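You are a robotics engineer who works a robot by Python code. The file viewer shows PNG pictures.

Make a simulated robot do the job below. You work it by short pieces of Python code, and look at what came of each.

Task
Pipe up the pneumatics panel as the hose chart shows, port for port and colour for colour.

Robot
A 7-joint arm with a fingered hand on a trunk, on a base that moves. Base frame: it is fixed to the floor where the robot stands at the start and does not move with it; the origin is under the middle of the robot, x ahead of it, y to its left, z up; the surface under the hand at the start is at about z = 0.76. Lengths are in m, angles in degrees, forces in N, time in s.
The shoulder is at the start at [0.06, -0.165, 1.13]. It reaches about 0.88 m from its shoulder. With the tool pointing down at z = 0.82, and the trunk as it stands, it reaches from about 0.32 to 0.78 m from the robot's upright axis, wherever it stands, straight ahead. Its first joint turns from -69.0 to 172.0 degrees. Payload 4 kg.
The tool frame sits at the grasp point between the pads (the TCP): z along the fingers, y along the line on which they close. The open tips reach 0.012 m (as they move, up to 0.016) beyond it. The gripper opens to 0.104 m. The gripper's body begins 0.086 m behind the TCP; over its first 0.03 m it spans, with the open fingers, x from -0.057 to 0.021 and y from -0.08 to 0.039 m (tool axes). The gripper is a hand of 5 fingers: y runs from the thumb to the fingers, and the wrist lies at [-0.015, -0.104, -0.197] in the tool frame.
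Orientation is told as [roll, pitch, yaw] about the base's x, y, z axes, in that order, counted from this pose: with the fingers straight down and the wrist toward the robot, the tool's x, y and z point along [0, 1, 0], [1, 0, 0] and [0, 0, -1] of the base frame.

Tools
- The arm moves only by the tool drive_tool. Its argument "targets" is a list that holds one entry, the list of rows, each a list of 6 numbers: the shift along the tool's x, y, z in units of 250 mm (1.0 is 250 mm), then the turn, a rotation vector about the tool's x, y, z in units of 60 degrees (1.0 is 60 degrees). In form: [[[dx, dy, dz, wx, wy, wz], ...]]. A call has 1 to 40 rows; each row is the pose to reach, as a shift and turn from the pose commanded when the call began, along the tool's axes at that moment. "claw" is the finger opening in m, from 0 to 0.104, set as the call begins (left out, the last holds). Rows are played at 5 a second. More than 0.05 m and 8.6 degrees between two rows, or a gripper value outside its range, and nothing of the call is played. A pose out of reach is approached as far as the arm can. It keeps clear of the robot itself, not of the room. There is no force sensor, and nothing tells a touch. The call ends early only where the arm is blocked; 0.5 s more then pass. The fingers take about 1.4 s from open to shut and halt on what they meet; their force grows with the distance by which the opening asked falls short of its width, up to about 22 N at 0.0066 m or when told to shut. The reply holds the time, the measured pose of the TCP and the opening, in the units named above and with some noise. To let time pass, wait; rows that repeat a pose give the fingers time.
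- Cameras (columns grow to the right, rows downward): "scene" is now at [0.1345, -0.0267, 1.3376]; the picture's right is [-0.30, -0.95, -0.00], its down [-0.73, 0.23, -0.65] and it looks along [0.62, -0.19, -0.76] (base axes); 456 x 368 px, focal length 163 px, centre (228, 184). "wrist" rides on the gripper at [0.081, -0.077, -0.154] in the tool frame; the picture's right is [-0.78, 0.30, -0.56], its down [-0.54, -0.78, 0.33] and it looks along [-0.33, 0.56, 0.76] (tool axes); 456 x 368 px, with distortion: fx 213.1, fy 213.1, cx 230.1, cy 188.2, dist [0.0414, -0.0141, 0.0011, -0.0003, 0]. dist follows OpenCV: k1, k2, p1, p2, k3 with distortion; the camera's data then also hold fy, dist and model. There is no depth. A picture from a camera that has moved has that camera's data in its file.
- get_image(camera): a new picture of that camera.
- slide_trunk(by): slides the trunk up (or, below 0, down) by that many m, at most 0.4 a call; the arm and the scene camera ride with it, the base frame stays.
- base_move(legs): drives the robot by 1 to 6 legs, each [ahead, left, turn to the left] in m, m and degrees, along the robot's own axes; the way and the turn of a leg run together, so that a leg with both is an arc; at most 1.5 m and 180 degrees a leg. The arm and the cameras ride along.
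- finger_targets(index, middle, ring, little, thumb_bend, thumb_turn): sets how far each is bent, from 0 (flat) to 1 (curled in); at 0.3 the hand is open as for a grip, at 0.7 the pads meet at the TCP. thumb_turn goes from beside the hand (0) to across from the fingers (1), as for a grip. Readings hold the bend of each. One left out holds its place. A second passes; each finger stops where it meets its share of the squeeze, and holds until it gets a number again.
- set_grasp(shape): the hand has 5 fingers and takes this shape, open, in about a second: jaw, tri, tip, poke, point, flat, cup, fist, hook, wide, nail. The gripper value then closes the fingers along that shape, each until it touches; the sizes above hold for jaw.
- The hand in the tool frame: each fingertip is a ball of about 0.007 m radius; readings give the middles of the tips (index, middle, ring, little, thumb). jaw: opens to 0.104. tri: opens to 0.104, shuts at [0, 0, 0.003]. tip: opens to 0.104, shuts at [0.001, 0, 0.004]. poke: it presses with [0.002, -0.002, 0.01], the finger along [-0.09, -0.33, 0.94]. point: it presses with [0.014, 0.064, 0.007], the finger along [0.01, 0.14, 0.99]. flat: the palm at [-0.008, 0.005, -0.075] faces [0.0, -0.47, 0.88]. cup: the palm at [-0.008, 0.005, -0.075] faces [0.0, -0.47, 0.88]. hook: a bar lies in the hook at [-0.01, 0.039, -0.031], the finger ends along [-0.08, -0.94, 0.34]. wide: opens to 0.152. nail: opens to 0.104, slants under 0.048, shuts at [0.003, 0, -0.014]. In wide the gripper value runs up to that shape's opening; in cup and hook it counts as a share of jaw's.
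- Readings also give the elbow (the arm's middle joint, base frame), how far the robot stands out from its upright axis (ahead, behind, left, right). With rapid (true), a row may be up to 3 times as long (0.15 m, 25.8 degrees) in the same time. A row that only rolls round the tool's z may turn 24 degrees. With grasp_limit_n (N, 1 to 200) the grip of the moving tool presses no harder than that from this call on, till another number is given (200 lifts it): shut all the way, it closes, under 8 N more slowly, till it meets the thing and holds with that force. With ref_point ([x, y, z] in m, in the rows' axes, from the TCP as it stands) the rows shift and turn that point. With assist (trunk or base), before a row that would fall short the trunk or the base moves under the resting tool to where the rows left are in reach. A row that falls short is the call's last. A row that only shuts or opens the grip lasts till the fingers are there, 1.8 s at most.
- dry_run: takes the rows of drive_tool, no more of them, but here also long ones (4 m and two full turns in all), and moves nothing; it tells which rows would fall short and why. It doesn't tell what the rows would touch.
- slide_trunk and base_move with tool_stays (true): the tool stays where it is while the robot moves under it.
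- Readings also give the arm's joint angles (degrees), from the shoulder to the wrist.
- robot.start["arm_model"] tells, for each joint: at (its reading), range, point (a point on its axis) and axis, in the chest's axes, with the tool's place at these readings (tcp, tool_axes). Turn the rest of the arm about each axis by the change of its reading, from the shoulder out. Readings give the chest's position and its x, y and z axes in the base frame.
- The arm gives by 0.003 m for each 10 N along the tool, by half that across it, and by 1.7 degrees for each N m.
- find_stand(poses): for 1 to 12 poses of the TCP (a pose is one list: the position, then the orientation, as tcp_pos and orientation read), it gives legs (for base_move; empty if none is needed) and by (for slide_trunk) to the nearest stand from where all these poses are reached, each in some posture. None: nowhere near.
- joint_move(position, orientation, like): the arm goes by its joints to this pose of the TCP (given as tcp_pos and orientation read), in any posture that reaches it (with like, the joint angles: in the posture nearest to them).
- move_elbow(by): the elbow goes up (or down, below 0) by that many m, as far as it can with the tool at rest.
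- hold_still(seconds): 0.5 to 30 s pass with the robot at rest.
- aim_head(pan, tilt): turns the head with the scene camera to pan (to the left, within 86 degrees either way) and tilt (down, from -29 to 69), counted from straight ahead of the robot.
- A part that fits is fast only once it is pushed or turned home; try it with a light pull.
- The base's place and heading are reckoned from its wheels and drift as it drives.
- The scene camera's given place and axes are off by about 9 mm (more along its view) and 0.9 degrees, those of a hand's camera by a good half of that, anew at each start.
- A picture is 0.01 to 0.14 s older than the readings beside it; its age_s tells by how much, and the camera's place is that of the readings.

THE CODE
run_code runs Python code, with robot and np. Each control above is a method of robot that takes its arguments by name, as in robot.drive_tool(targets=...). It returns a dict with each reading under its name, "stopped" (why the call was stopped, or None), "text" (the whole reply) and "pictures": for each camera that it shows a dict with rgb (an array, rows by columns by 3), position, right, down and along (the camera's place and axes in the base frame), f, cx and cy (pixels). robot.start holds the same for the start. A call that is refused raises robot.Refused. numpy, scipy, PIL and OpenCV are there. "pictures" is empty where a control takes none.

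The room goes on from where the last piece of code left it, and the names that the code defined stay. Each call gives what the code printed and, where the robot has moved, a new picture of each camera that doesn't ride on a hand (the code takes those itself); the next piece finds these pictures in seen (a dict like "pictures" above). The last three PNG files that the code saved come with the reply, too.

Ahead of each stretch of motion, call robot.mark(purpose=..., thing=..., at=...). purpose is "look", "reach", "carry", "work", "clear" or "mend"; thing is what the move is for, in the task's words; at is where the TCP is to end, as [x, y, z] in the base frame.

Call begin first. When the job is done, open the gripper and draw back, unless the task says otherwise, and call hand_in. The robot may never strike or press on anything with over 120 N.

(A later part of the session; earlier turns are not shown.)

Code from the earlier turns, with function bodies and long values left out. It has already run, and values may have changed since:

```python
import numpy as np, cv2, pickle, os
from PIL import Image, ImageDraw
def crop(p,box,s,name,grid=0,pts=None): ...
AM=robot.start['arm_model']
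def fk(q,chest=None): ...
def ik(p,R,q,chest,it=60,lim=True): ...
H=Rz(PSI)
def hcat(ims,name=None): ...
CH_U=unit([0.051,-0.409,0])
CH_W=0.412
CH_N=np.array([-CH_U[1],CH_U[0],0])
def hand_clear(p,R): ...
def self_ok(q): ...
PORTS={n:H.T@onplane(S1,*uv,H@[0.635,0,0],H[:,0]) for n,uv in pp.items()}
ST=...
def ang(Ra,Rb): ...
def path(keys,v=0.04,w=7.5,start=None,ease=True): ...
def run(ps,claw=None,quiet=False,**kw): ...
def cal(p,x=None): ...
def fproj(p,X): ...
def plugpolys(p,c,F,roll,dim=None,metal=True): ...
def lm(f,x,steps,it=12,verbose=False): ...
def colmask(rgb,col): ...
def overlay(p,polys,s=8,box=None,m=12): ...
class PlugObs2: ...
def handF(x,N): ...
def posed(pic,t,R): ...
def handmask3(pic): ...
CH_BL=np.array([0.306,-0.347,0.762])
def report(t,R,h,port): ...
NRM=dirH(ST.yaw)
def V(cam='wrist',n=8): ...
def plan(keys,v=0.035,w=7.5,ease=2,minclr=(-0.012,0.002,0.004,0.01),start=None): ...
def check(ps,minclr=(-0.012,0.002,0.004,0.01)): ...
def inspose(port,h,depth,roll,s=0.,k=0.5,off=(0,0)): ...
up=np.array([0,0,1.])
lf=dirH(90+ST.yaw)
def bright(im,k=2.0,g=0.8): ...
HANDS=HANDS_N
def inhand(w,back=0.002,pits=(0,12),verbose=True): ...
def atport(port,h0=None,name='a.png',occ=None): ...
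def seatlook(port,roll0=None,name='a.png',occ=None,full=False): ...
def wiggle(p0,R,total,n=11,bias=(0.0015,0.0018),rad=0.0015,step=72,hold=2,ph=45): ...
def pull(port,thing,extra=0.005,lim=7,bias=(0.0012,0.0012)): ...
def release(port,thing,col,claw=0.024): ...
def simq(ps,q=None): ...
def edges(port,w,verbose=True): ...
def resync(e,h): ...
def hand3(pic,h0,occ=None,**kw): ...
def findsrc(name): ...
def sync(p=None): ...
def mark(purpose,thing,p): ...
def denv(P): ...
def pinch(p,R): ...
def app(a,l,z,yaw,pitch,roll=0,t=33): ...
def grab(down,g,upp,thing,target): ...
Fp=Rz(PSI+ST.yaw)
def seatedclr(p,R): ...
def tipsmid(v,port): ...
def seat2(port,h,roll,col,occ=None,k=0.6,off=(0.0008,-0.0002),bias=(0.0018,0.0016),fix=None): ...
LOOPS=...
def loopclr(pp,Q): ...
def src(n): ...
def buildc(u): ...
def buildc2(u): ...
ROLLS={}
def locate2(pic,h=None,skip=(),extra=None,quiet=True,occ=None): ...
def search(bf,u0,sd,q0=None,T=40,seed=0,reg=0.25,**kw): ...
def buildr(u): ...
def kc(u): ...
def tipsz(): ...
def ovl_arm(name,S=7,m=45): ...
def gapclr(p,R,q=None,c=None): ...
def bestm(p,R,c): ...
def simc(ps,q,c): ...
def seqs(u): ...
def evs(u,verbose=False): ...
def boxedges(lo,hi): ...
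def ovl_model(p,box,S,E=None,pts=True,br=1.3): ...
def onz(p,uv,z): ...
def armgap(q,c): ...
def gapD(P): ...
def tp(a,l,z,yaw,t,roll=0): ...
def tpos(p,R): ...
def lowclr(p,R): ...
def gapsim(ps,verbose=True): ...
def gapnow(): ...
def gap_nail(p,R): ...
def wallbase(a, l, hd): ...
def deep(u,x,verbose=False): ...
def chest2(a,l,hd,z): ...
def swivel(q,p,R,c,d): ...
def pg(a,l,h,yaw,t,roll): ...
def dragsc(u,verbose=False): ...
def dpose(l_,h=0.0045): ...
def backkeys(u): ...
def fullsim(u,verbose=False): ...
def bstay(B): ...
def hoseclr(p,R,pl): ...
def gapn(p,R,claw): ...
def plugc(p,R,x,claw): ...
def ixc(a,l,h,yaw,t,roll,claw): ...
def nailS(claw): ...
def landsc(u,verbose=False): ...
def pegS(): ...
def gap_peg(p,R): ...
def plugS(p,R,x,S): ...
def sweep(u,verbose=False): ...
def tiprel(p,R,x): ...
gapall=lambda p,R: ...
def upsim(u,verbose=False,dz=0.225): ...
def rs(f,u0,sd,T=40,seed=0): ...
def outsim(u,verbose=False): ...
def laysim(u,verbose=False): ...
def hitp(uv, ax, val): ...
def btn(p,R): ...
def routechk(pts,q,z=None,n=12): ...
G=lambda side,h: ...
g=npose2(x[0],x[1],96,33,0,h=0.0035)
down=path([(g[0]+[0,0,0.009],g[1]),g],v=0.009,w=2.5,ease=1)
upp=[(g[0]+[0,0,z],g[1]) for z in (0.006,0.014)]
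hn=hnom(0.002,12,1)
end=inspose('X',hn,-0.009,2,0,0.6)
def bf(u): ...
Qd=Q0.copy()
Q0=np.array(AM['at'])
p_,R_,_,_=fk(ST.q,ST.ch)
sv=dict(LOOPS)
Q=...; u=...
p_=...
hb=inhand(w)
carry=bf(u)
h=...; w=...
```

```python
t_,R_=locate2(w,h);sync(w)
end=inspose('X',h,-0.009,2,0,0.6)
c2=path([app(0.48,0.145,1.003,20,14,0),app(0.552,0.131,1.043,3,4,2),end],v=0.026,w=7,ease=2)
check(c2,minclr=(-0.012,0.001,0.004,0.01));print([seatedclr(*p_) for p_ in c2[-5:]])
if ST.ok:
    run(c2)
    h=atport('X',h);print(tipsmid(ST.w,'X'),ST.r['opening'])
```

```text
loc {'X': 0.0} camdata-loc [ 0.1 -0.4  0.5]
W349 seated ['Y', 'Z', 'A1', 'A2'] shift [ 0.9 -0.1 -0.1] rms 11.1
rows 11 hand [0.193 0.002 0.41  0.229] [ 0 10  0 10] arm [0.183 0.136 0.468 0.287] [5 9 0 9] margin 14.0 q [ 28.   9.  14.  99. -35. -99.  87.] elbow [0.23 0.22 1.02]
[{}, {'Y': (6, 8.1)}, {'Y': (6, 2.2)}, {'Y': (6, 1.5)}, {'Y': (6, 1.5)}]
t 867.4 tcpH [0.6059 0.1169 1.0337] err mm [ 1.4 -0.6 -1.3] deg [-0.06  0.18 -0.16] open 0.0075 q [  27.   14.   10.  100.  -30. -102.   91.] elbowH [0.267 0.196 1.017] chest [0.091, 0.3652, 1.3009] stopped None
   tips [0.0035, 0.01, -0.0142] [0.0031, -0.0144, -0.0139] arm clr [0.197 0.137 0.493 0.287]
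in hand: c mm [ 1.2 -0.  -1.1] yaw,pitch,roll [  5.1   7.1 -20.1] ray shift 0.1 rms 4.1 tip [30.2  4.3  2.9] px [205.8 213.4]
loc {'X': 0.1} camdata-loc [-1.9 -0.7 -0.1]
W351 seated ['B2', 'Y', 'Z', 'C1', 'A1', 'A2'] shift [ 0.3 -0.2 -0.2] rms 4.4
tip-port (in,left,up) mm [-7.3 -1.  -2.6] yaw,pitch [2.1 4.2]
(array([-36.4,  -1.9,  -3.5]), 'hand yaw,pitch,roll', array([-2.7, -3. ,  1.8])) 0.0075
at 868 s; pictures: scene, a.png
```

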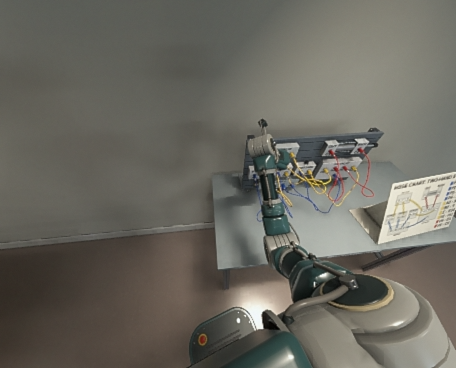

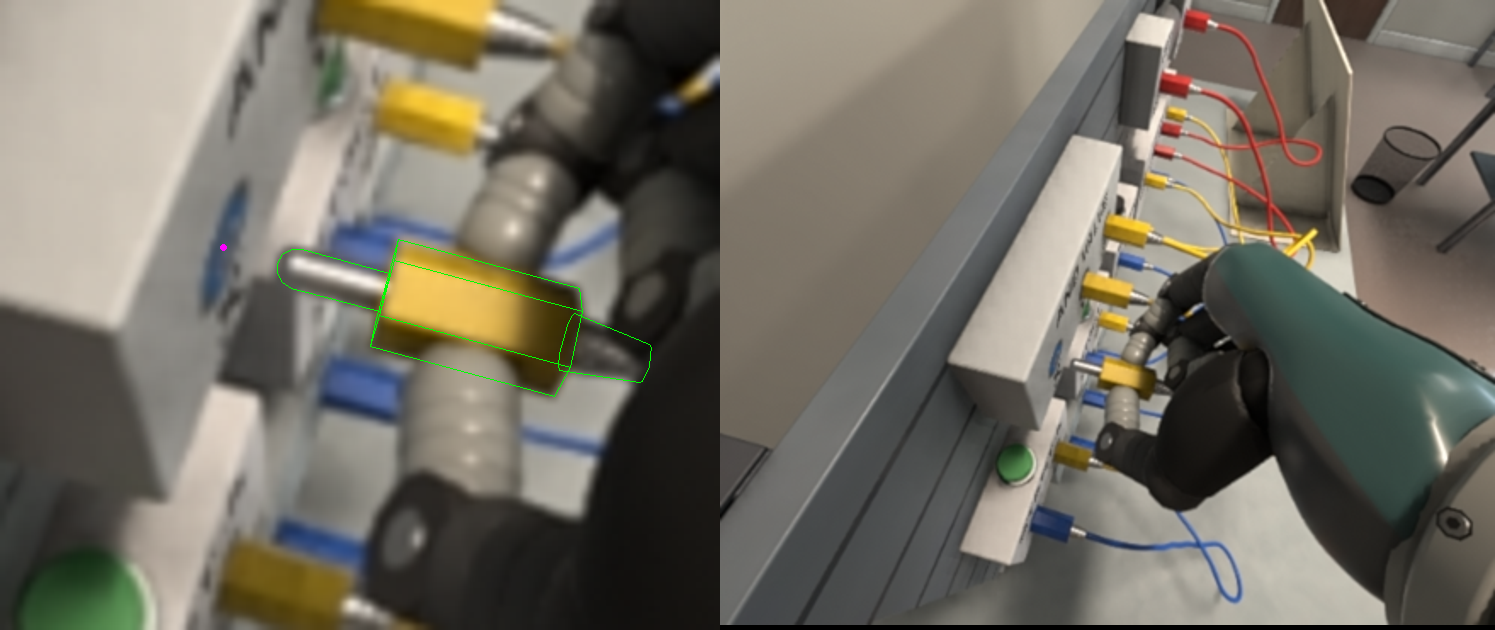

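```python
ok=seat2('X',h,2,'y',k=0.6,off=(0.0005,-0.0002),bias=(0.0023,0.0016),fix=True);print(ok,ST.r['opening'])
try:edges('X',ST.w);edges('Y',ST.w);edges('Z',ST.w)
except Exception as e:print(e)
```

```text
tip-port (in,left,up) mm [-7.3 -1.  -2.6] yaw,pitch [2.1 4.2]
rows 1 hand [ 0.283 -0.     0.419  0.224] [0 0 0 0] arm [0.198 0.134 0.492 0.283] [0 0 0 0] margin 14.0 q [  28.   15.   10.   99.  -30. -101.   91.] elbow [0.24 0.19 1.02]
NOT OK
False 0.0075
X W351 front, rear (chroma), front (luma) (np.float64(0.0), np.float64(-30.3), np.float64(0.2))
Y W351 front, rear (chroma), front (luma) (np.float64(-0.2), np.float64(-26.1), np.float64(0.0))
Z W351 front, rear (chroma), front (luma) (np.float64(-0.2), np.float64(-25.8), np.float64(0.7))
at 868 s; pictures: scene
```

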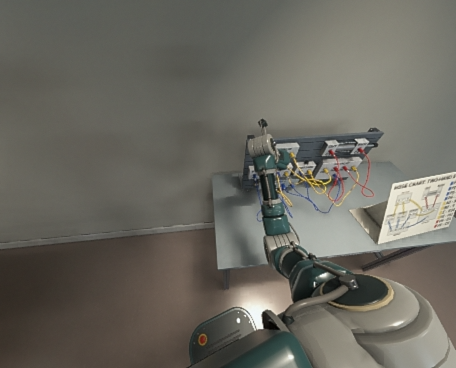

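```python
HANDS_OPEN=HANDS.copy();HANDS[6]=nailS(0.009)[6];print(HANDS[6])
for d,s_,k_ in ((-0.004,0,0.6),(0.0045,0,0.6),(0.0165,1,1)):
    p_=inspose('X',h,d,2,s_,k_,off=(0.0005,0));D=denv((HANDS[:,:3]@p_[1].T+p_[0])@H)-HANDS[:,3];print(seatedclr(*p_),D[1].min().round(4),D[1].argmin())
ok=seat2('X',h,2,'y',k=0.6,off=(0.0005,-0.0002),bias=(0.0023,0.0016),fix=True);print(ok,ST.r['opening'])
try:edges('X',ST.w);edges('Y',ST.w);edges('Z',ST.w)
except Exception as e:print(e)
```

```text
[ 0.002   0.0243 -0.0225  0.008 ]
{'Y': (1, 5.6)} 0.0049 6
{'Y': (1, 2.9)} 0.0037 6
{'Y': (1, 4.0)} -0.0007 1
tip-port (in,left,up) mm [-7.3 -1.  -2.6] yaw,pitch [2.1 4.2]
rows 1 hand [0.283 0.005 0.419 0.224] [0 0 0 0] arm [0.198 0.134 0.492 0.283] [0 0 0 0] margin 14.0 q [  28.   15.   10.   99.  -30. -101.   91.] elbow [0.24 0.19 1.02]
loc {'X': 0.1} camdata-loc [-1.5 -1.1  0.2]
W352 seated ['Y', 'Z', 'C1', 'A1', 'A2'] shift [ 0.2 -0.8 -1.2] rms 4.3
tip-port (in,left,up) mm [-5.1  0.4 -0.6] yaw,pitch [3.1 4.3]
(array([-34.2,  -1. ,  -1.6]), 'hand yaw,pitch,roll', array([-1.8, -3. ,  1.9]))
rows 6 hand [0.283 0.004 0.42  0.216] [0 3 0 4] arm [0.198 0.128 0.492 0.274] [0 4 4 4] margin 14.0 q [  29.   15.   10.   97.  -30. -101.   92.] elbow [0.24 0.19 1.02]
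in hand: c mm [ 0.2 -0.1  0.9] yaw,pitch,roll [ 16.1  10.2 -28.9] ray shift -0.5 rms 4.5 tip [26.   9.3  5.7] px [208.3 218.6]
loc {} camdata-loc [ 0. -0.  0.]
W353 seated ['Z', 'C1', 'A1', 'A2'] shift [ 1.5  1.6 -1.3] rms 3.8
tip-port (in,left,up) mm [-0.4  5.6  3.2] yaw,pitch [13.6  8. ]
(array([-27.6,  -0.9,  -1.5]), 'hand yaw,pitch,roll', array([-1.8, -2.8,  1.9])) cmd-loc [ 1.  -0.  -0.3]
NOT ENTERED
False 0.0062
X W353 front, rear (chroma), front (luma) (np.float64(-0.3), np.float64(-30.5), np.float64(-2.6))
Y W353 front, rear (chroma), front (luma) (np.float64(-0.8), np.float64(-26.3), np.float64(0.7))
Z W353 front, rear (chroma), front (luma) (np.float64(-0.9), np.float64(-26.0), np.float64(-0.0))
at 870 s; pictures: scene, a.png
```

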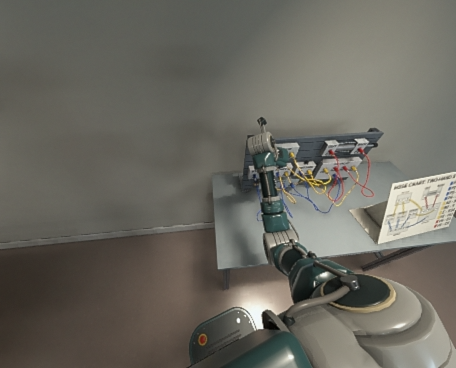

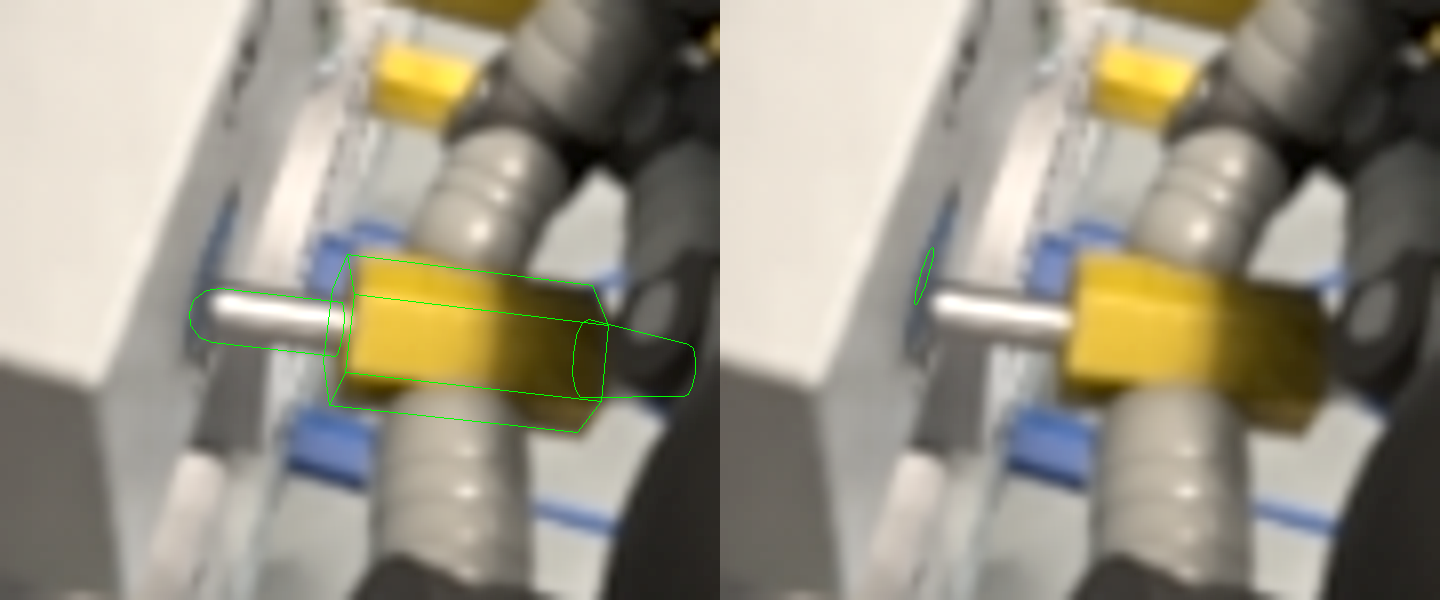

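```python
p0=ST.cp.copy()
mark('mend','yellow plug: line its nose up with X again',p0-NRM*0.007)
run([(p0-NRM*d,ST.cR) for d in (0.004,0.008,0.009)])
h=atport('X',ST.h2);print(tipsmid(ST.w,'X'),ST.r['opening'])
```

```text
t 870.7 tcpH [0.6089 0.1182 1.0374] err mm [-0.2 -0.6  2. ] deg [-0.1  -0.    0.16] open 0.0064 q [  28.   14.   10.  100.  -30. -102.   91.] elbowH [0.27  0.196 1.021] chest [0.0904, 0.3653, 1.3013] stopped None
   tips [0.005, 0.0102, -0.013] [0.0015, -0.0136, -0.0143] arm clr [0.198 0.138 0.493 0.286]
in hand: c mm [-1.  -0.3  0. ] yaw,pitch,roll [  8.5   4.8 -28.1] ray shift 0.3 rms 4.5 tip [28.1  5.3  2.5] px [207.8 215.3]
loc {'X': 0.1} camdata-loc [-2.8  0.  -0.5]
W354 seated ['Y', 'Z', 'C1', 'A1', 'A2'] shift [ 0.3 -0.5 -0.8] rms 4.2
tip-port (in,left,up) mm [-5.8  1.9 -0.2] yaw,pitch [6.5 2.5]
(array([-32.6,  -1.1,  -1.5]), 'hand yaw,pitch,roll', array([-1.8, -2.6,  1.8])) 0.0064
at 871 s; pictures: scene, a.png
```

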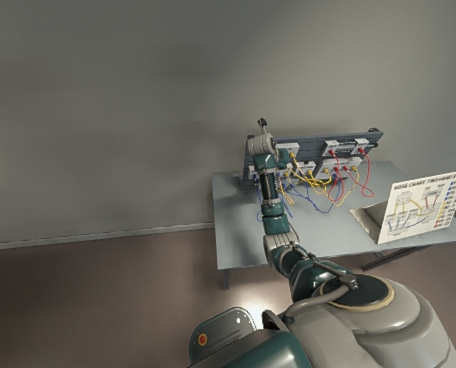

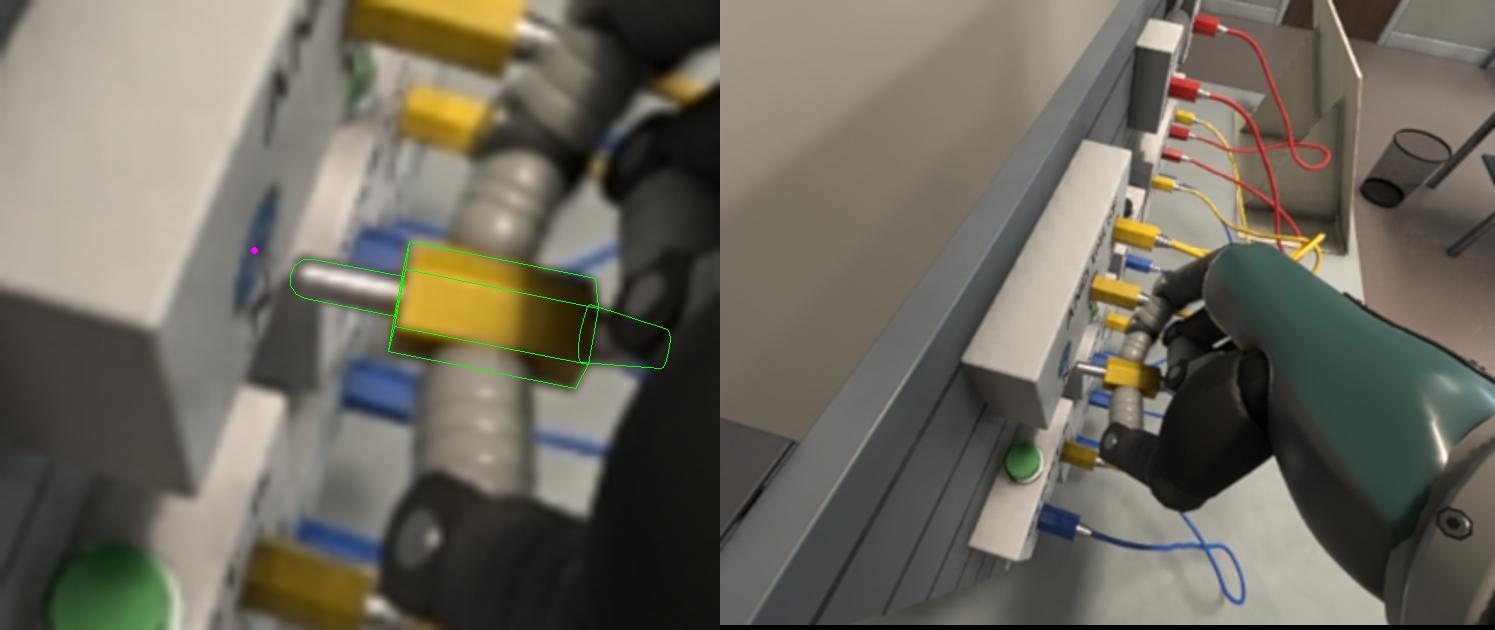

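```python
src('_hand3');
try:print(findsrc('PlugObs2'))
except Exception as e:print(e)
ims=[]
for k in ('W349','W351','W352','W353','W354'):
    v=ST.views[k];im=bright(crop(v,(192,195,267,240),8,None),1.25);ImageDraw.Draw(im).text((5,5),k,fill=(255,0,0));ims.append(im)
A=Image.new('RGB',(1200,1080))
for i,im in enumerate(ims):A.paste(im,(i%2*600,i//2*360))
A.save('a.png')
```

```text
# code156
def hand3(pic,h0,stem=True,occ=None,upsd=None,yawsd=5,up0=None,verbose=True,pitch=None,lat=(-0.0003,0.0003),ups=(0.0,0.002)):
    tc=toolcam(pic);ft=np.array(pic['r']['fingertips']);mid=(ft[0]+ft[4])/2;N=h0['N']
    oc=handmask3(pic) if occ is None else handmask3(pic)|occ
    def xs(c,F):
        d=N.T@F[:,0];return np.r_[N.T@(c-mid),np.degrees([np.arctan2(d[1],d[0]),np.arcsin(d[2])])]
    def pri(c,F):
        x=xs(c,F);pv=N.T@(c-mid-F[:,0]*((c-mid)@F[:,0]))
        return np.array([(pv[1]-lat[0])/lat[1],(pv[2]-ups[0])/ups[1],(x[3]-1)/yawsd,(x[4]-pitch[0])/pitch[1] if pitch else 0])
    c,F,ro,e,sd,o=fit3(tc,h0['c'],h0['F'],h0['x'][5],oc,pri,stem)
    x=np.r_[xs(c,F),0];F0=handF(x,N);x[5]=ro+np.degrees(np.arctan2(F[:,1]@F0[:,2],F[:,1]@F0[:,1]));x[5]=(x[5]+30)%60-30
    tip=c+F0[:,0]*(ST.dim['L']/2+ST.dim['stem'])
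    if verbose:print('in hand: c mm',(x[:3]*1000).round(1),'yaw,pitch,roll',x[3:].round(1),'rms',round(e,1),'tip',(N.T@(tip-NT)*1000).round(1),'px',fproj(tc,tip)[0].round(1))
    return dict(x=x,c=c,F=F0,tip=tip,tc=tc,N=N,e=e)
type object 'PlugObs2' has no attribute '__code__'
at 871 s; pictures: a.png
```

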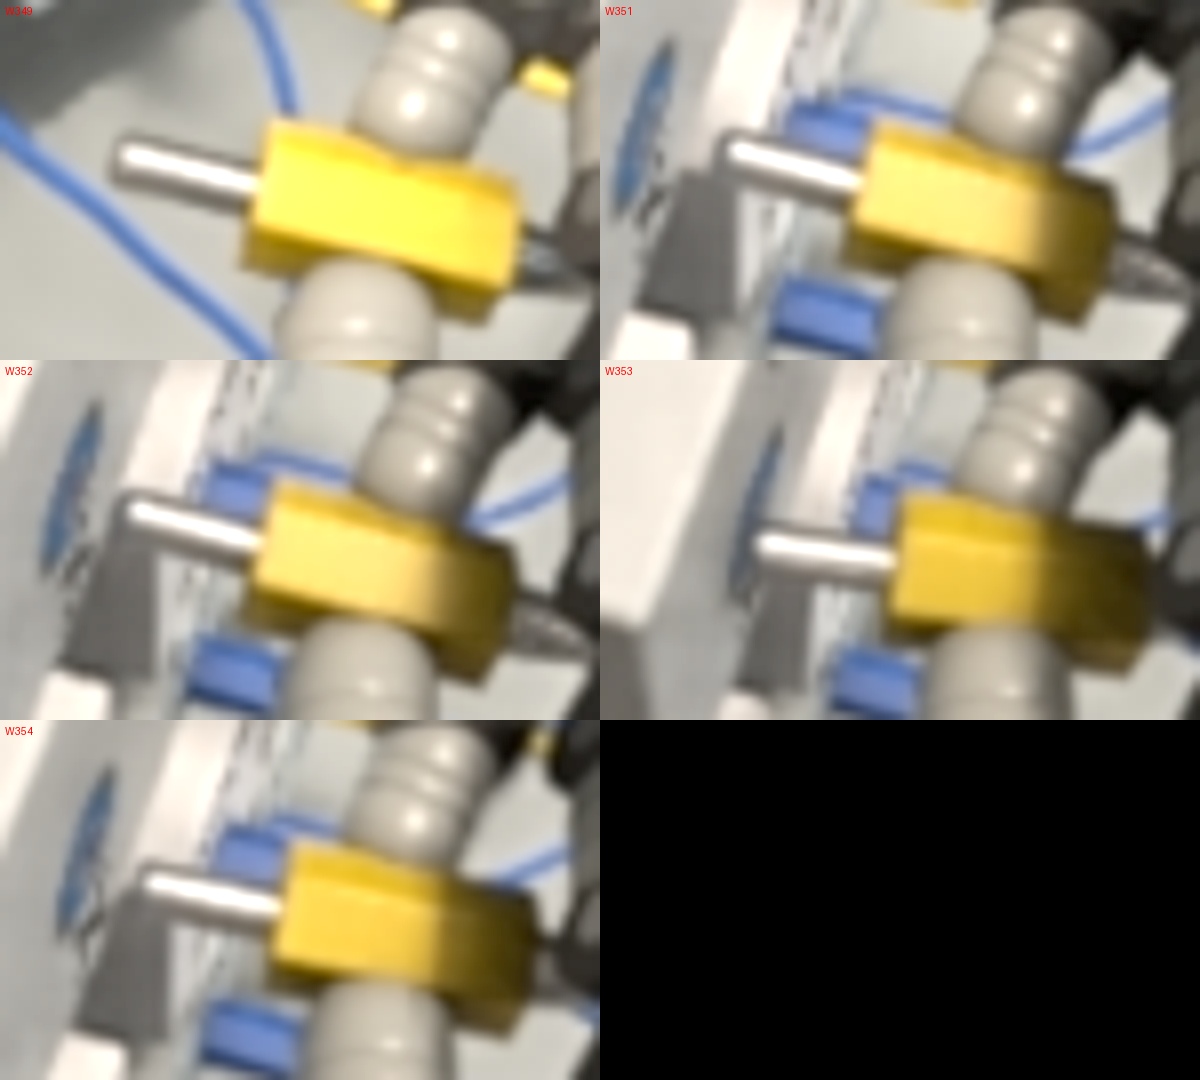

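```python
w=V('wrist',30);Yg,Xg=np.mgrid[:368,:456]
def ucoord(x0,y0):return (Xg-x0)*0.97+(Yg-y0)*0.24
for nm,v,h0,xe in (('W349',ST.views['W349'],hb,None),('W351',ST.views['W351'],hb,243.5),('W352',ST.views['W352'],hb,243.5),('now',w,h,246.5)):
    for part in ('all','front'):
        oc=None if part=='all' else ucoord(xe or 244,222)>-3.5
        for p0 in (0,12):
            h1=dict(h0);xx=h0['x'].copy();xx[4]=p0;h1['F']=handF(xx,h0['N']);h1['x']=xx
            print(nm,part,p0,end=' ');hh=hand3(v,h1,occ=oc,upsd=0.001,up0=0.0005)
```

```text
W349 all 0 in hand: c mm [0.9 0.  0.1] yaw,pitch,roll [  6.6   7.2 -20.7] ray shift 0.5 rms 2.7 tip [30.2  5.3  3.5] px [205.3 214. ]
W349 all 12 in hand: c mm [0.9 0.  0.1] yaw,pitch,roll [  6.6   7.2 -20.6] ray shift 0.6 rms 2.7 tip [30.2  5.3  3.6] px [205.3 214. ]
W349 front 0 in hand: c mm [ 0.8 -0.1  0.2] yaw,pitch,roll [  6.4   6.1 -21. ] ray shift 0.0 rms 2.7 tip [30.1  5.1  3.1] px [205.5 214.1]
W349 front 12 in hand: c mm [ 0.9 -0.   0.2] yaw,pitch,roll [  6.8   6.8 -20.8] ray shift 0.0 rms 2.7 tip [30.1  5.3  3.4] px [205.3 214.1]
W351 all 0 in hand: c mm [ 1.3 -0.1 -1. ] yaw,pitch,roll [  5.3   7.3 -20.1] ray shift -0.1 rms 4.1 tip [30.2  4.4  3. ] px [205.8 213.4]
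W351 all 12 in hand: c mm [ 1.3 -0.1 -1.1] yaw,pitch,roll [  5.1   6.9 -19.9] ray shift -0.3 rms 4.1 tip [30.2  4.3  2.8] px [205.8 213.4]
W351 front 0 in hand: c mm [ 1.3 -0.1 -1.4] yaw,pitch,roll [  5.4   8.4 -19.6] ray shift -0.1 rms 3.1 tip [30.1  4.4  3.2] px [205.8 213.3]
W351 front 12 in hand: c mm [ 1.2 -0.  -1.2] yaw,pitch,roll [  5.4   8.2 -19.8] ray shift 0.1 rms 3.1 tip [30.1  4.5  3.3] px [205.8 213.4]
W352 all 0 in hand: c mm [ 1.2 -0.  -1. ] yaw,pitch,roll [  5.3   7.3 -19.9] ray shift 0.4 rms 4.0 tip [30.2  4.5  3. ] px [205.7 213.5]
W352 all 12 in hand: c mm [ 1.3 -0.1 -1.2] yaw,pitch,roll [  5.1   6.8 -19.8] ray shift -0.5 rms 4.0 tip [30.2  4.3  2.6] px [205.8 213.5]
W352 front 0 in hand: c mm [ 1.2  0.  -1.3] yaw,pitch,roll [  5.3   8.2 -19.2] ray shift 0.5 rms 3.1 tip [30.1  4.5  3.2] px [205.7 213.4]
W352 front 12 in hand: c mm [ 1.   0.1 -1. ] yaw,pitch,roll [  5.2   7.5 -19.5] ray shift 1.2 rms 3.1 tip [30.2  4.5  3.2] px [205.7 213.4]
now all 0 in hand: c mm [-0.7 -0.2  0.3] yaw,pitch,roll [  9.    5.5 -28.2] ray shift 0.4 rms 4.4 tip [28.3  5.6  3.2] px [207.4 215.2]
now all 12 in hand: c mm [-0.8 -0.2  0.3] yaw,pitch,roll [  9.    5.5 -28.4] ray shift 0.3 rms 4.4 tip [28.3  5.5  3.2] px [207.4 215.2]
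now front 0 in hand: c mm [-0.7 -0.3 -0.1] yaw,pitch,roll [  9.3   7.5 -28.9] ray shift -0.1 rms 2.6 tip [28.1  5.6  3.8] px [207.5 215. ]
now front 12 in hand: c mm [-0.7 -0.3  0. ] yaw,pitch,roll [  9.4   7.5 -29. ] ray shift 0.0 rms 2.7 tip [28.1  5.7  3.8] px [207.5 215. ]
at 871 s; pictures: none, as the robot has not moved
```

```python
print({k:np.round(PORTS[k],4).tolist() for k in 'XYZ'})
hA=hand3(w,h,upsd=0.001,up0=0.0005,verbose=False);hB=hand3(w,h,occ=ucoord(246.5,222)>-3.5,upsd=0.001,up0=0.0005,verbose=False)
hm=dict(hB);hm['tip']=(hA['tip']+hB['tip'])/2;hm['c']=(hA['c']+hB['c'])/2
ST.cp,ST.cR=locate2(w,hm);report(ST.cp,ST.cR,hm,'X')
off=(0.0,0.0005)
ps=plan([inspose('X',hm,-0.0028,2,0,0.35,off=off)],v=0.004,w=2.5)
if ST.ok:
    run(ps,quiet=True);w=V('wrist',16)
    hB=hand3(w,hm,occ=ucoord(246.5,222)>-3.5,upsd=0.001,up0=0.0005)
    ST.cp,ST.cR=locate2(w,hm);ST.w=w;report(ST.cp,ST.cR,hm,'X');report(ST.cp,ST.cR,hB,'X');print(tipsmid(w,'X'),ST.q.round(),ST.r['opening'])
    pc=posed(w,ST.cp,ST.cR);ax=fproj(pc,np.array([H@PORTS['X']-NRM*d for d in (0,0.03)]))
    bright(overlay(w,[(0,ax)],10,(185,185,275,250)),1.2).save('a.png')
```

```text
{'X': [0.6385, 0.1221, 1.0505], 'Y': [0.6393, 0.0752, 1.0505], 'Z': [0.6402, 0.0283, 1.0505]}
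loc {'X': 0.1} camdata-loc [-2.1 -0.6 -0.1]
W355 seated ['Y', 'Z', 'C1', 'A1', 'A2'] shift [ 0.5 -0.5 -0.9] rms 4.2
tip-port (in,left,up) mm [-6.3  1.9  1.1] yaw,pitch [7.3 5.2]
rows 6 hand [0.284 0.005 0.419 0.21 ] [0 1 0 5] arm [0.199 0.124 0.494 0.267] [0 4 0 4] margin 11.0 q [  31.   14.    9.   95.  -33. -104.   93.] elbow [0.25 0.2  1.03]
in hand: c mm [-0.9 -0.2  0.4] yaw,pitch,roll [  8.7   5.8 -28.7] ray shift 0.3 rms 3.3 tip [28.1  5.4  3.3] px [207.7 214.9]
loc {'X': 0.0} camdata-loc [-1.1  0.  -0.1]
W356 seated ['Y', 'Z', 'C1', 'A1', 'A2'] shift [ 0.2 -0.7 -1.6] rms 4.3
tip-port (in,left,up) mm [-2.1 -0.1 -0.6] yaw,pitch [2.8 2.6]
tip-port (in,left,up) mm [-2.2 -0.3 -0.8] yaw,pitch [2.1 0.8]
(array([-29.4,  -1.2,  -1.6]), 'hand yaw,pitch,roll', array([-6.3, -5.3,  1.6])) [  31.   14.    9.   96.  -33. -105.   92.] 0.0065
at 873 s; pictures: scene, a.png
```

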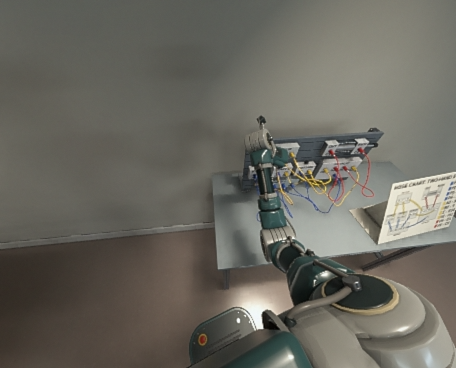

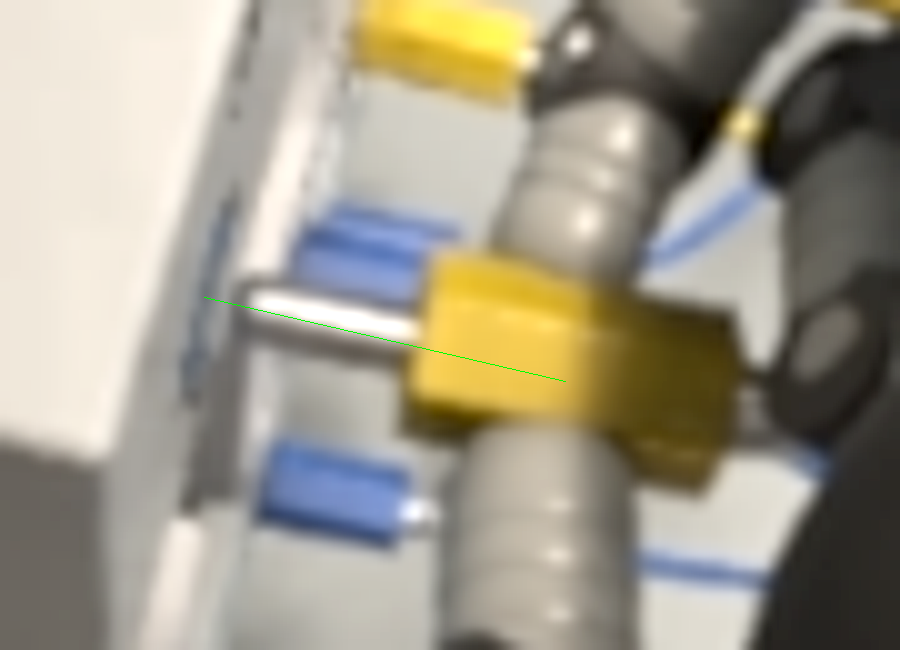

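```python
off=(0.0005,0.0011);k_=0.35
ps=check([inspose('X',hm,d,2,0,k_,off=off) for d in (-0.0024,-0.001,0.0012,0.003,0.0042,0.0042)],minclr=(-0.012,0.0,0.004,0.01))
if ST.ok:
    mark('work','push the yellow plug into X',inspose('X',hm,0.0151,2,1,1)[0])
    run(ps,claw=0.0,grasp_limit_n=22,quiet=True)
    oc=ucoord(246.5,222)>-3.5
    w=V('wrist',12);h2=hand3(w,hm,stem=False,occ=oc);t_,R_=locate2(w,h2,skip=('X',));e=report(t_,R_,h2,'X');report(t_,R_,hm,'X');ST.w=w;ST.loc=(t_,R_)
    print(tipsmid(w,'X'),'cmd-loc',(Fp.T@(ST.cp-t_)*1000).round(1),ST.r['opening'])
    pc=posed(w,t_,R_);ax=fproj(pc,np.array([H@PORTS['X']-NRM*d for d in (0,0.03)]))
    bright(overlay(w,[(0,ax)],10,(185,185,275,250)),1.2).save('a.png')
```

```text
rows 6 hand [0.286 0.005 0.421 0.203] [0 3 0 4] arm [0.206 0.119 0.497 0.26 ] [0 4 4 4] margin 11.0 q [  32.   14.    9.   93.  -33. -104.   93.] elbow [0.26 0.2  1.03]
in hand: c mm [-0.6 -0.2  0.8] yaw,pitch,roll [  5.8   4.9 -26.2] ray shift -0.4 rms 3.2 tip [27.5  4.1  2.8] px [208.9 214.2]
loc {} camdata-loc [-0. -0.  0.]
W357 seated ['Y', 'Z', 'C1', 'A1'] shift [ 2.4  0.2 -0.1] rms 3.8
tip-port (in,left,up) mm [ 2.6 -0.6 -1. ] yaw,pitch [-0.1  0.1]
tip-port (in,left,up) mm [ 3.5  0.8 -0.4] yaw,pitch [3.5 2.9]
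(array([-24.8,  -0.4,  -1.9]), 'hand yaw,pitch,roll', array([-5.7, -4.9,  1.2])) cmd-loc [ 0.7 -0.2  1. ] 0.0066
at 874 s; pictures: scene, a.png
```

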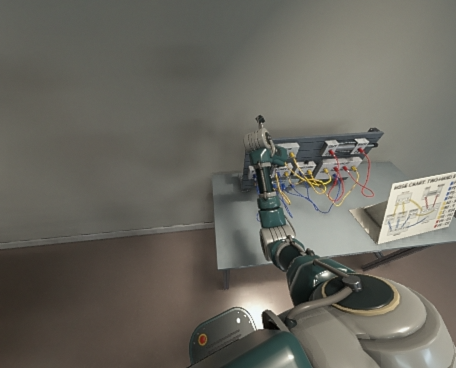

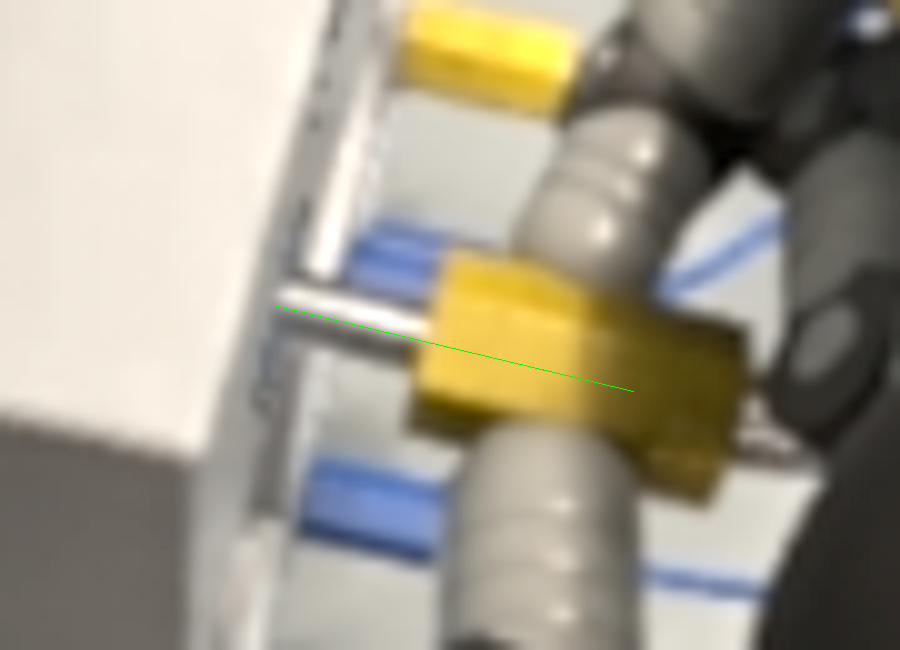

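```python
hh=resync(e,h2);ST.h=hh
p1=ST.cp+NRM*0.004
ps=[(ST.cp+NRM*0.002,ST.cR),(p1,ST.cR)]+wiggle(p1,ST.cR,0.0165,n=12,bias=(0.002,0.0014),hold=1)
check(ps,minclr=(-0.012,-0.006,0.004,0.01));print(seatedclr(*ps[-1]))
if ST.ok:
    run(ps,quiet=True);xs_,e=seatlook('X',None,occ=None);print('overshoot',round((ST.cp-ST.loc[0])@NRM*1000,1),ST.r['opening'])
    edges('X',ST.w);edges('Y',ST.w);edges('Z',ST.w)
```

```text
rows 15 hand [0.284 0.001 0.425 0.183] [ 4 13  0 13] arm [0.209 0.102 0.497 0.24 ] [ 0 13  3 14] margin 12.0 q [  35.   14.    8.   88.  -34. -101.   94.] elbow [0.27 0.2  1.04]
{'Y': (1, 4.6)}
loc {} camdata-loc [ 0. -0. -0.]
W358 seated ['Z', 'C1', 'A1'] shift [ 2.7 -1.5 -0.4] rms 3.4
X depth mm 12.5 side -0.0 yaw,pitch,roll [ 2.9 -1.7 37.4] rms 5.5
tips rel plug centre (ahead,left,up) mm [ 4.  -0.9 -0.7]
overshoot 6.3 0.006
X W358 front, rear (chroma), front (luma) (np.float64(-2.1), np.float64(-25.7), np.float64(-1.7))
Y W358 front, rear (chroma), front (luma) (np.float64(-2.0), np.float64(-27.9), np.float64(-1.4))
Z W358 front, rear (chroma), front (luma) (np.float64(-2.1), np.float64(-25.7), np.float64(-1.5))
at 877 s; pictures: scene, a.png
```

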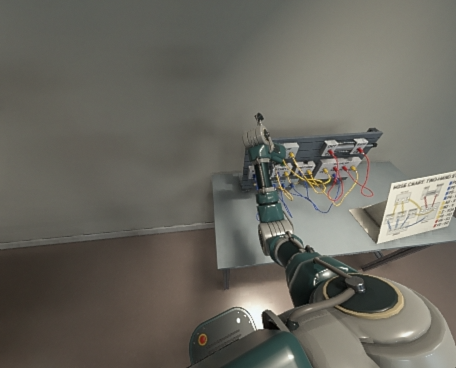

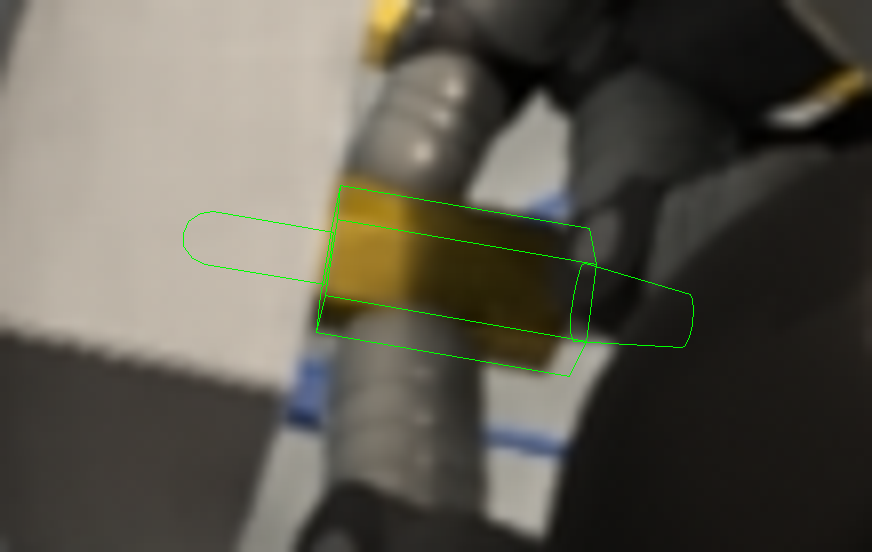

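```python
xs_,e=pull('X','check the yellow plug in X with a light pull');print('pull load mm',round((ST.loc[0]-ST.cp)@NRM*1000,1),ST.r['opening'])
edges('X',ST.w);edges('Y',ST.w);edges('Z',ST.w)
bright(crop(ST.w,(170,120,290,270),6,None),1.4).save('b.png')
```

```text
loc {} camdata-loc [ 0.  0. -0.]
W359 seated ['Z', 'C1', 'A1'] shift [ 0.4 -1.4 -0.4] rms 3.4
X depth mm 14.1 side 0.4 yaw,pitch,roll [ 2.9 -0.7 37.5] rms 6.9
tips rel plug centre (ahead,left,up) mm [ 0.6 -0.3 -1.7]
pull load mm 1.3 0.0064
X W359 front, rear (chroma), front (luma) (np.float64(-1.0), np.float64(-25.5), np.float64(-0.5))
Y W359 front, rear (chroma), front (luma) (np.float64(-0.9), np.float64(-30.8), np.float64(-0.3))
Z W359 front, rear (chroma), front (luma) (np.float64(-1.3), np.float64(-25.7), np.float64(-0.5))
at 879 s; pictures: scene, a.png, b.png
```

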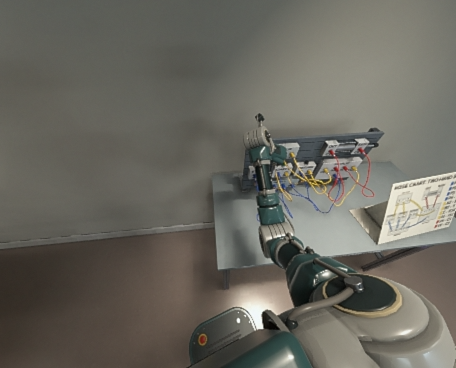

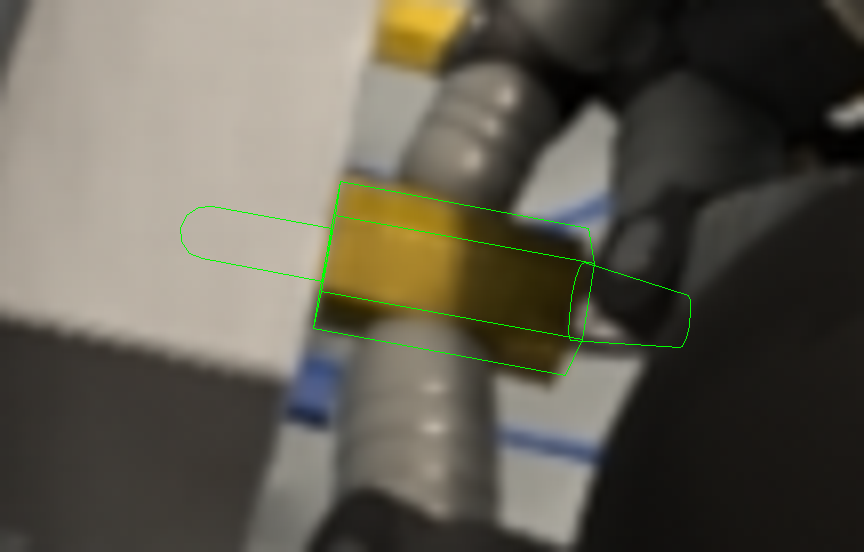

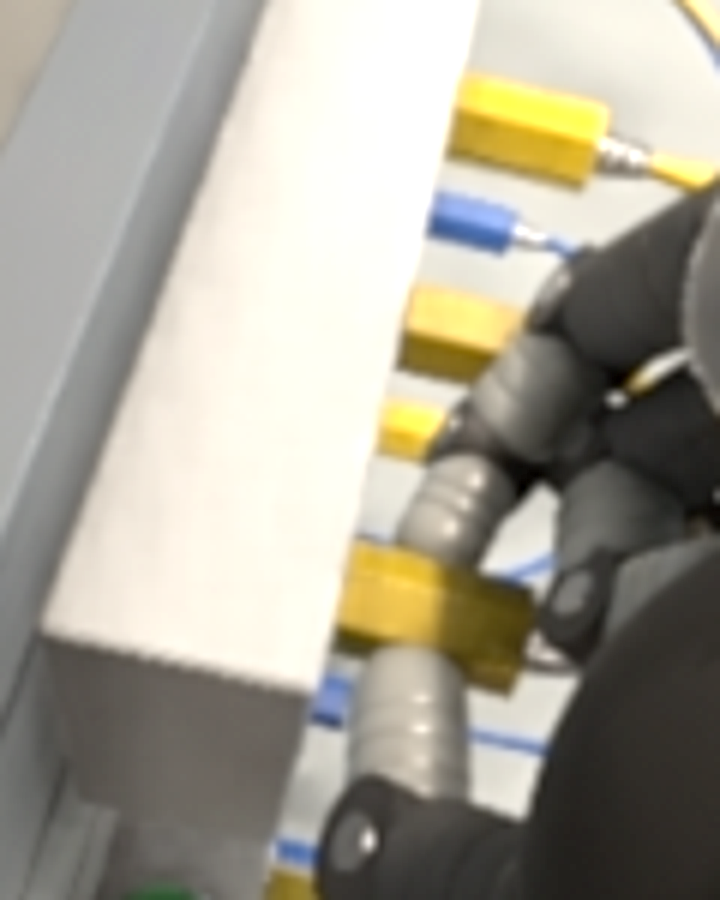

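```python
HANDS[:]=HANDS_OPEN
release('X','yellow plug in X','y',claw=0.02)
ek=[(ST.cp-NRM*0.004+up*0.016,ST.cR),(ST.cp-NRM*0.028+up*0.042+lf*0.008,ST.cR)]
fin=app(0.49,0.20,1.13,18,14,0)
pe=path(ek[:1],v=0.02,ease=False)+path([ek[1],fin],v=0.03,w=7,ease=2,start=ek[0])
check(pe,minclr=(-0.012,-0.002,0.004,0.01));Q,mg,dq=simq(pe);print(Q[::2].round(),loopclr(pe,Q),[seatedclr(*p_) for p_ in pe[:3]])
if ST.ok:
    mark('clear','yellow plug in X',fin[0])
    run(pe[:2],quiet=True);run(pe[2:],claw=0.05,grasp_limit_n=200)
    w=V('wrist',16);s=V('scene',16)
    crop(w,(0,0,456,368),2.6,'a.png');crop(s,(225,110,456,260),5,'b.png')
```

```text
rows 11 hand [0.302 0.009 0.429 0.197] [0 0 0 0] arm [0.18  0.123 0.497 0.254] [7 0 1 0] margin 1.0 q [  12.   10.    7.  138.  -24. -101.   84.] elbow [0.15 0.19 0.98]
[[  34.   14.    9.   93.  -34. -104.   91.]
 [  33.   14.    8.  101.  -35. -111.   88.]
 [  28.   13.    7.  116.  -34. -114.   84.]
 [  19.   11.    7.  131.  -28. -108.   83.]
 [  12.   10.    7.  137.  -25. -102.   84.]
 [  12.   10.    7.  138.  -24. -101.   84.]] {'Y': (0.021, 0)} [{'Y': (6, 10.1), 'X': (2, 14.7)}, {}, {}]
t 882.9 tcpH [0.4998 0.2019 1.1203] err mm [ 1.1 -0.7  1.5] deg [-0.12  0.38 -0.14] open 0.0503 q [  12.   12.    6.  138.  -24. -103.   86.] elbowH [0.189 0.187 0.979] chest [0.0895, 0.3656, 1.3] stopped None
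   tips [0.0006, 0.0317, -0.013] [0.0006, -0.0321, -0.0131] arm clr [0.183 0.303 0.507 0.464]
at 883 s; pictures: scene, a.png, b.png
```

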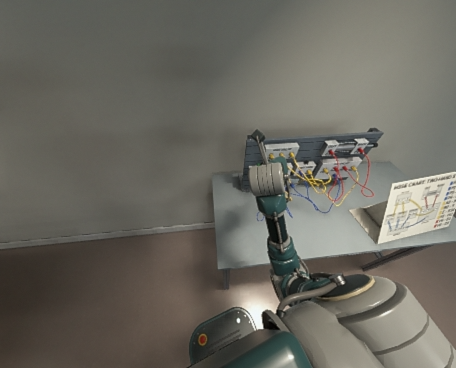

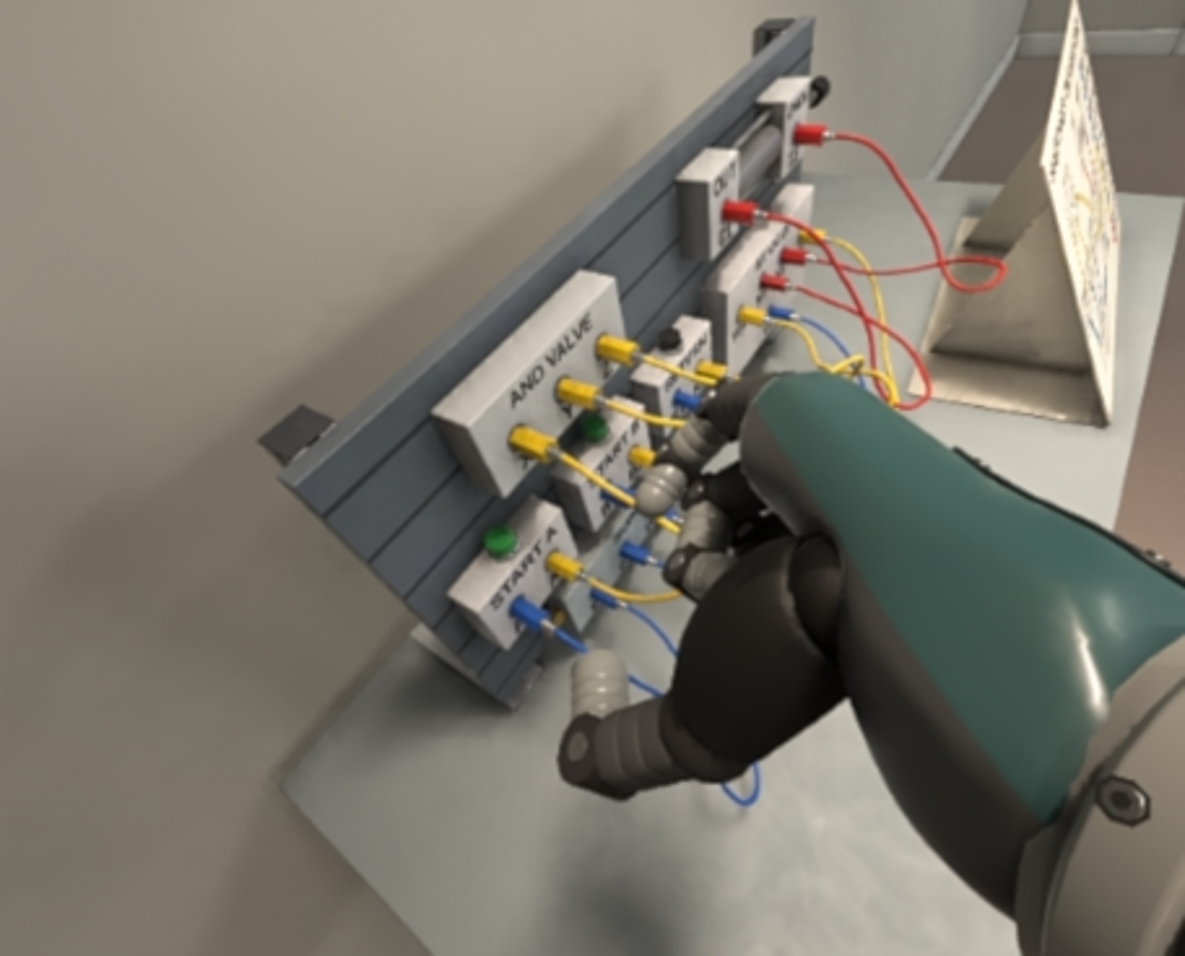

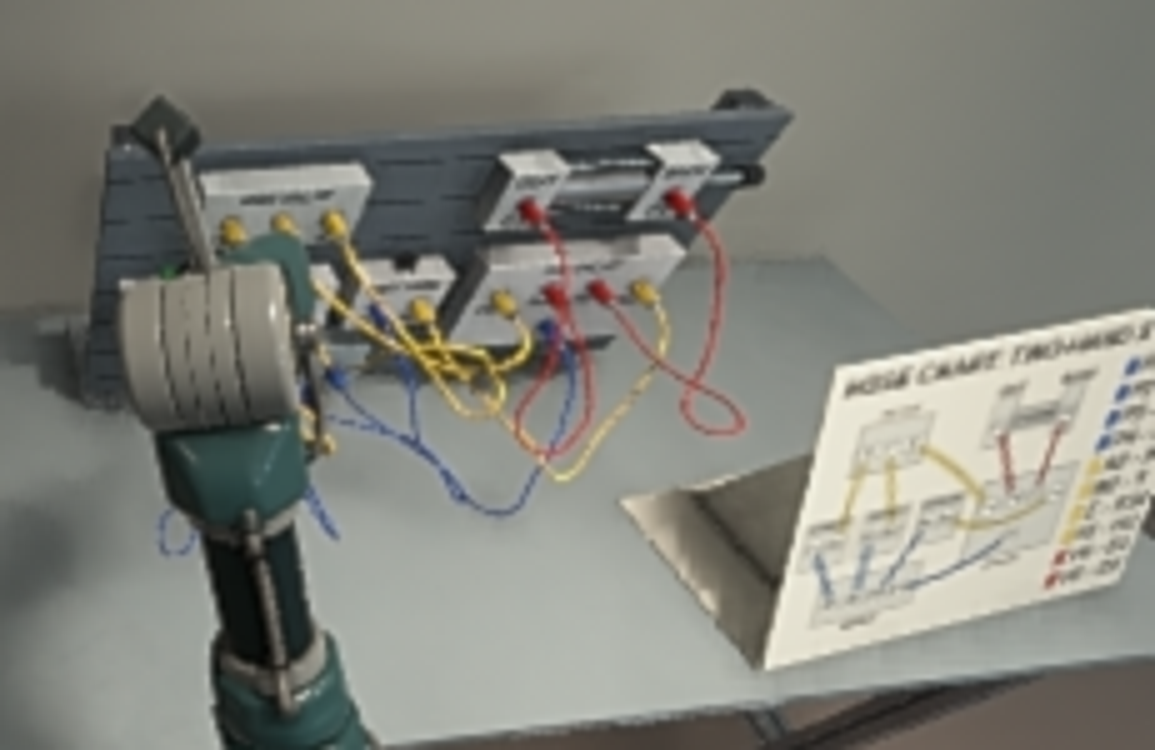

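```python
import io,contextlib
def seatdepth(v,n):
    pc=posed(v,*v['pose']);X=H@PORTS[n]-NRM*0.0132;oc=handmask3(v)
    z=(X-pc['position'])@pc['along']
    if not 0.04<z<0.75:return None
    P_=np.vstack([p for k,p in plugpolys(pc,X,Fp,0,metal=False)])
    if P_[:,0].min()<6 or P_[:,0].max()>450 or P_[:,1].min()<6 or P_[:,1].max()>362:return None
    m=np.zeros((368,456),np.uint8);cv2.fillPoly(m,[cv2.convexHull(np.round(P_).astype(np.int32))],1)
    if (oc&(m>0)).sum()>0.1*m.sum() or (colmask(v['rgb'],ST.seated[n])[m>0]>0.1).mean()<0.6:return None
    o=PlugObs2(pc,X,Fp,ROLLS.get(n,0),oc,3)
    y,r_,sd=lm(lambda y:np.r_[o.res(X+NRM*y[0]+lf*y[1]+up*y[2],Fp,y[3])/6,y[1]/0.002,y[2]/0.002],np.r_[0,0,0,ROLLS.get(n,0)],[3e-4]*3+[3])
    return round(y[0]*1000,1)
with contextlib.redirect_stdout(io.StringIO()):
    w['pose']=locate2(w,None)
views=[w]+[ST.views[k] for k in ('W354','W351','W344','W340','W321','W317','W309') if 'pose' in ST.views[k]]
for n in PORTS:
    out=[]
    for v in views:
        try:out.append(seatdepth(v,n))
        except Exception as ex:out.append('e')
    print(n,ST.seated.get(n),[None if o is None else float(o) if o!='e' else o for o in out])
ps_=cal(s);cb=np.array([CH_BL,CH_BL+CH_U*CH_W,CH_BL+CH_N*0.195])
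crop(s,(330,160,456,260),7,'a.png',pts=fproj(ps_,cb@H.T))
bright(crop(w,(160,110,300,270),7,None),1.15).save('b.png')
```

```text
X y [0.4, None, None, None, None, None, None, None]
Y y [-2.0, 0.0, -0.1, None, None, None, None, None]
Z y [-2.2, -0.3, -0.4, None, None, None, None, None]
C1 r [-1.7, 0.4, 0.6, None, None, None, None, None]
C2 r [-2.9, 0.5, None, None, None, None, None, None]
A1 b [-1.2, -0.1, -0.1, None, -0.2, None, None, None]
A2 y [-3.0, None, -1.1, None, None, None, None, None]
B1 b [None, None, None, -0.1, -1.4, 0.1, 0.5, -1.0]
B2 y [None, None, 0.0, -0.5, -0.5, -0.3, -0.5, -0.5]
R1 b [None, 1.0, 0.6, None, None, 0.2, -0.4, None]
R2 y [-2.0, 3.8, 4.6, None, None, -0.0, -0.9, None]
V14 y [-7.8, 0.3, 0.3, None, None, -3.4, -2.3, None]
V4 r [-3.1, None, None, None, None, -0.7, None, None]
V2 r [-3.9, 0.2, 0.0, None, None, None, None, None]
V12 y [-0.3, 0.4, 0.5, None, None, None, None, None]
V1 b [None, None, None, None, None, -0.6, -2.2, None]
P1 b [None, None, None, None, -0.1, None, 0.1, None]
P2 b [-1.5, None, None, None, 0.0, None, 0.1, -0.4]
P3 b [None, None, None, -0.3, -0.7, None, -0.3, -0.3]
P4 b [None, None, None, None, None, 1.2, -5.2, -0.6]
at 883 s; pictures: a.png, b.png
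```

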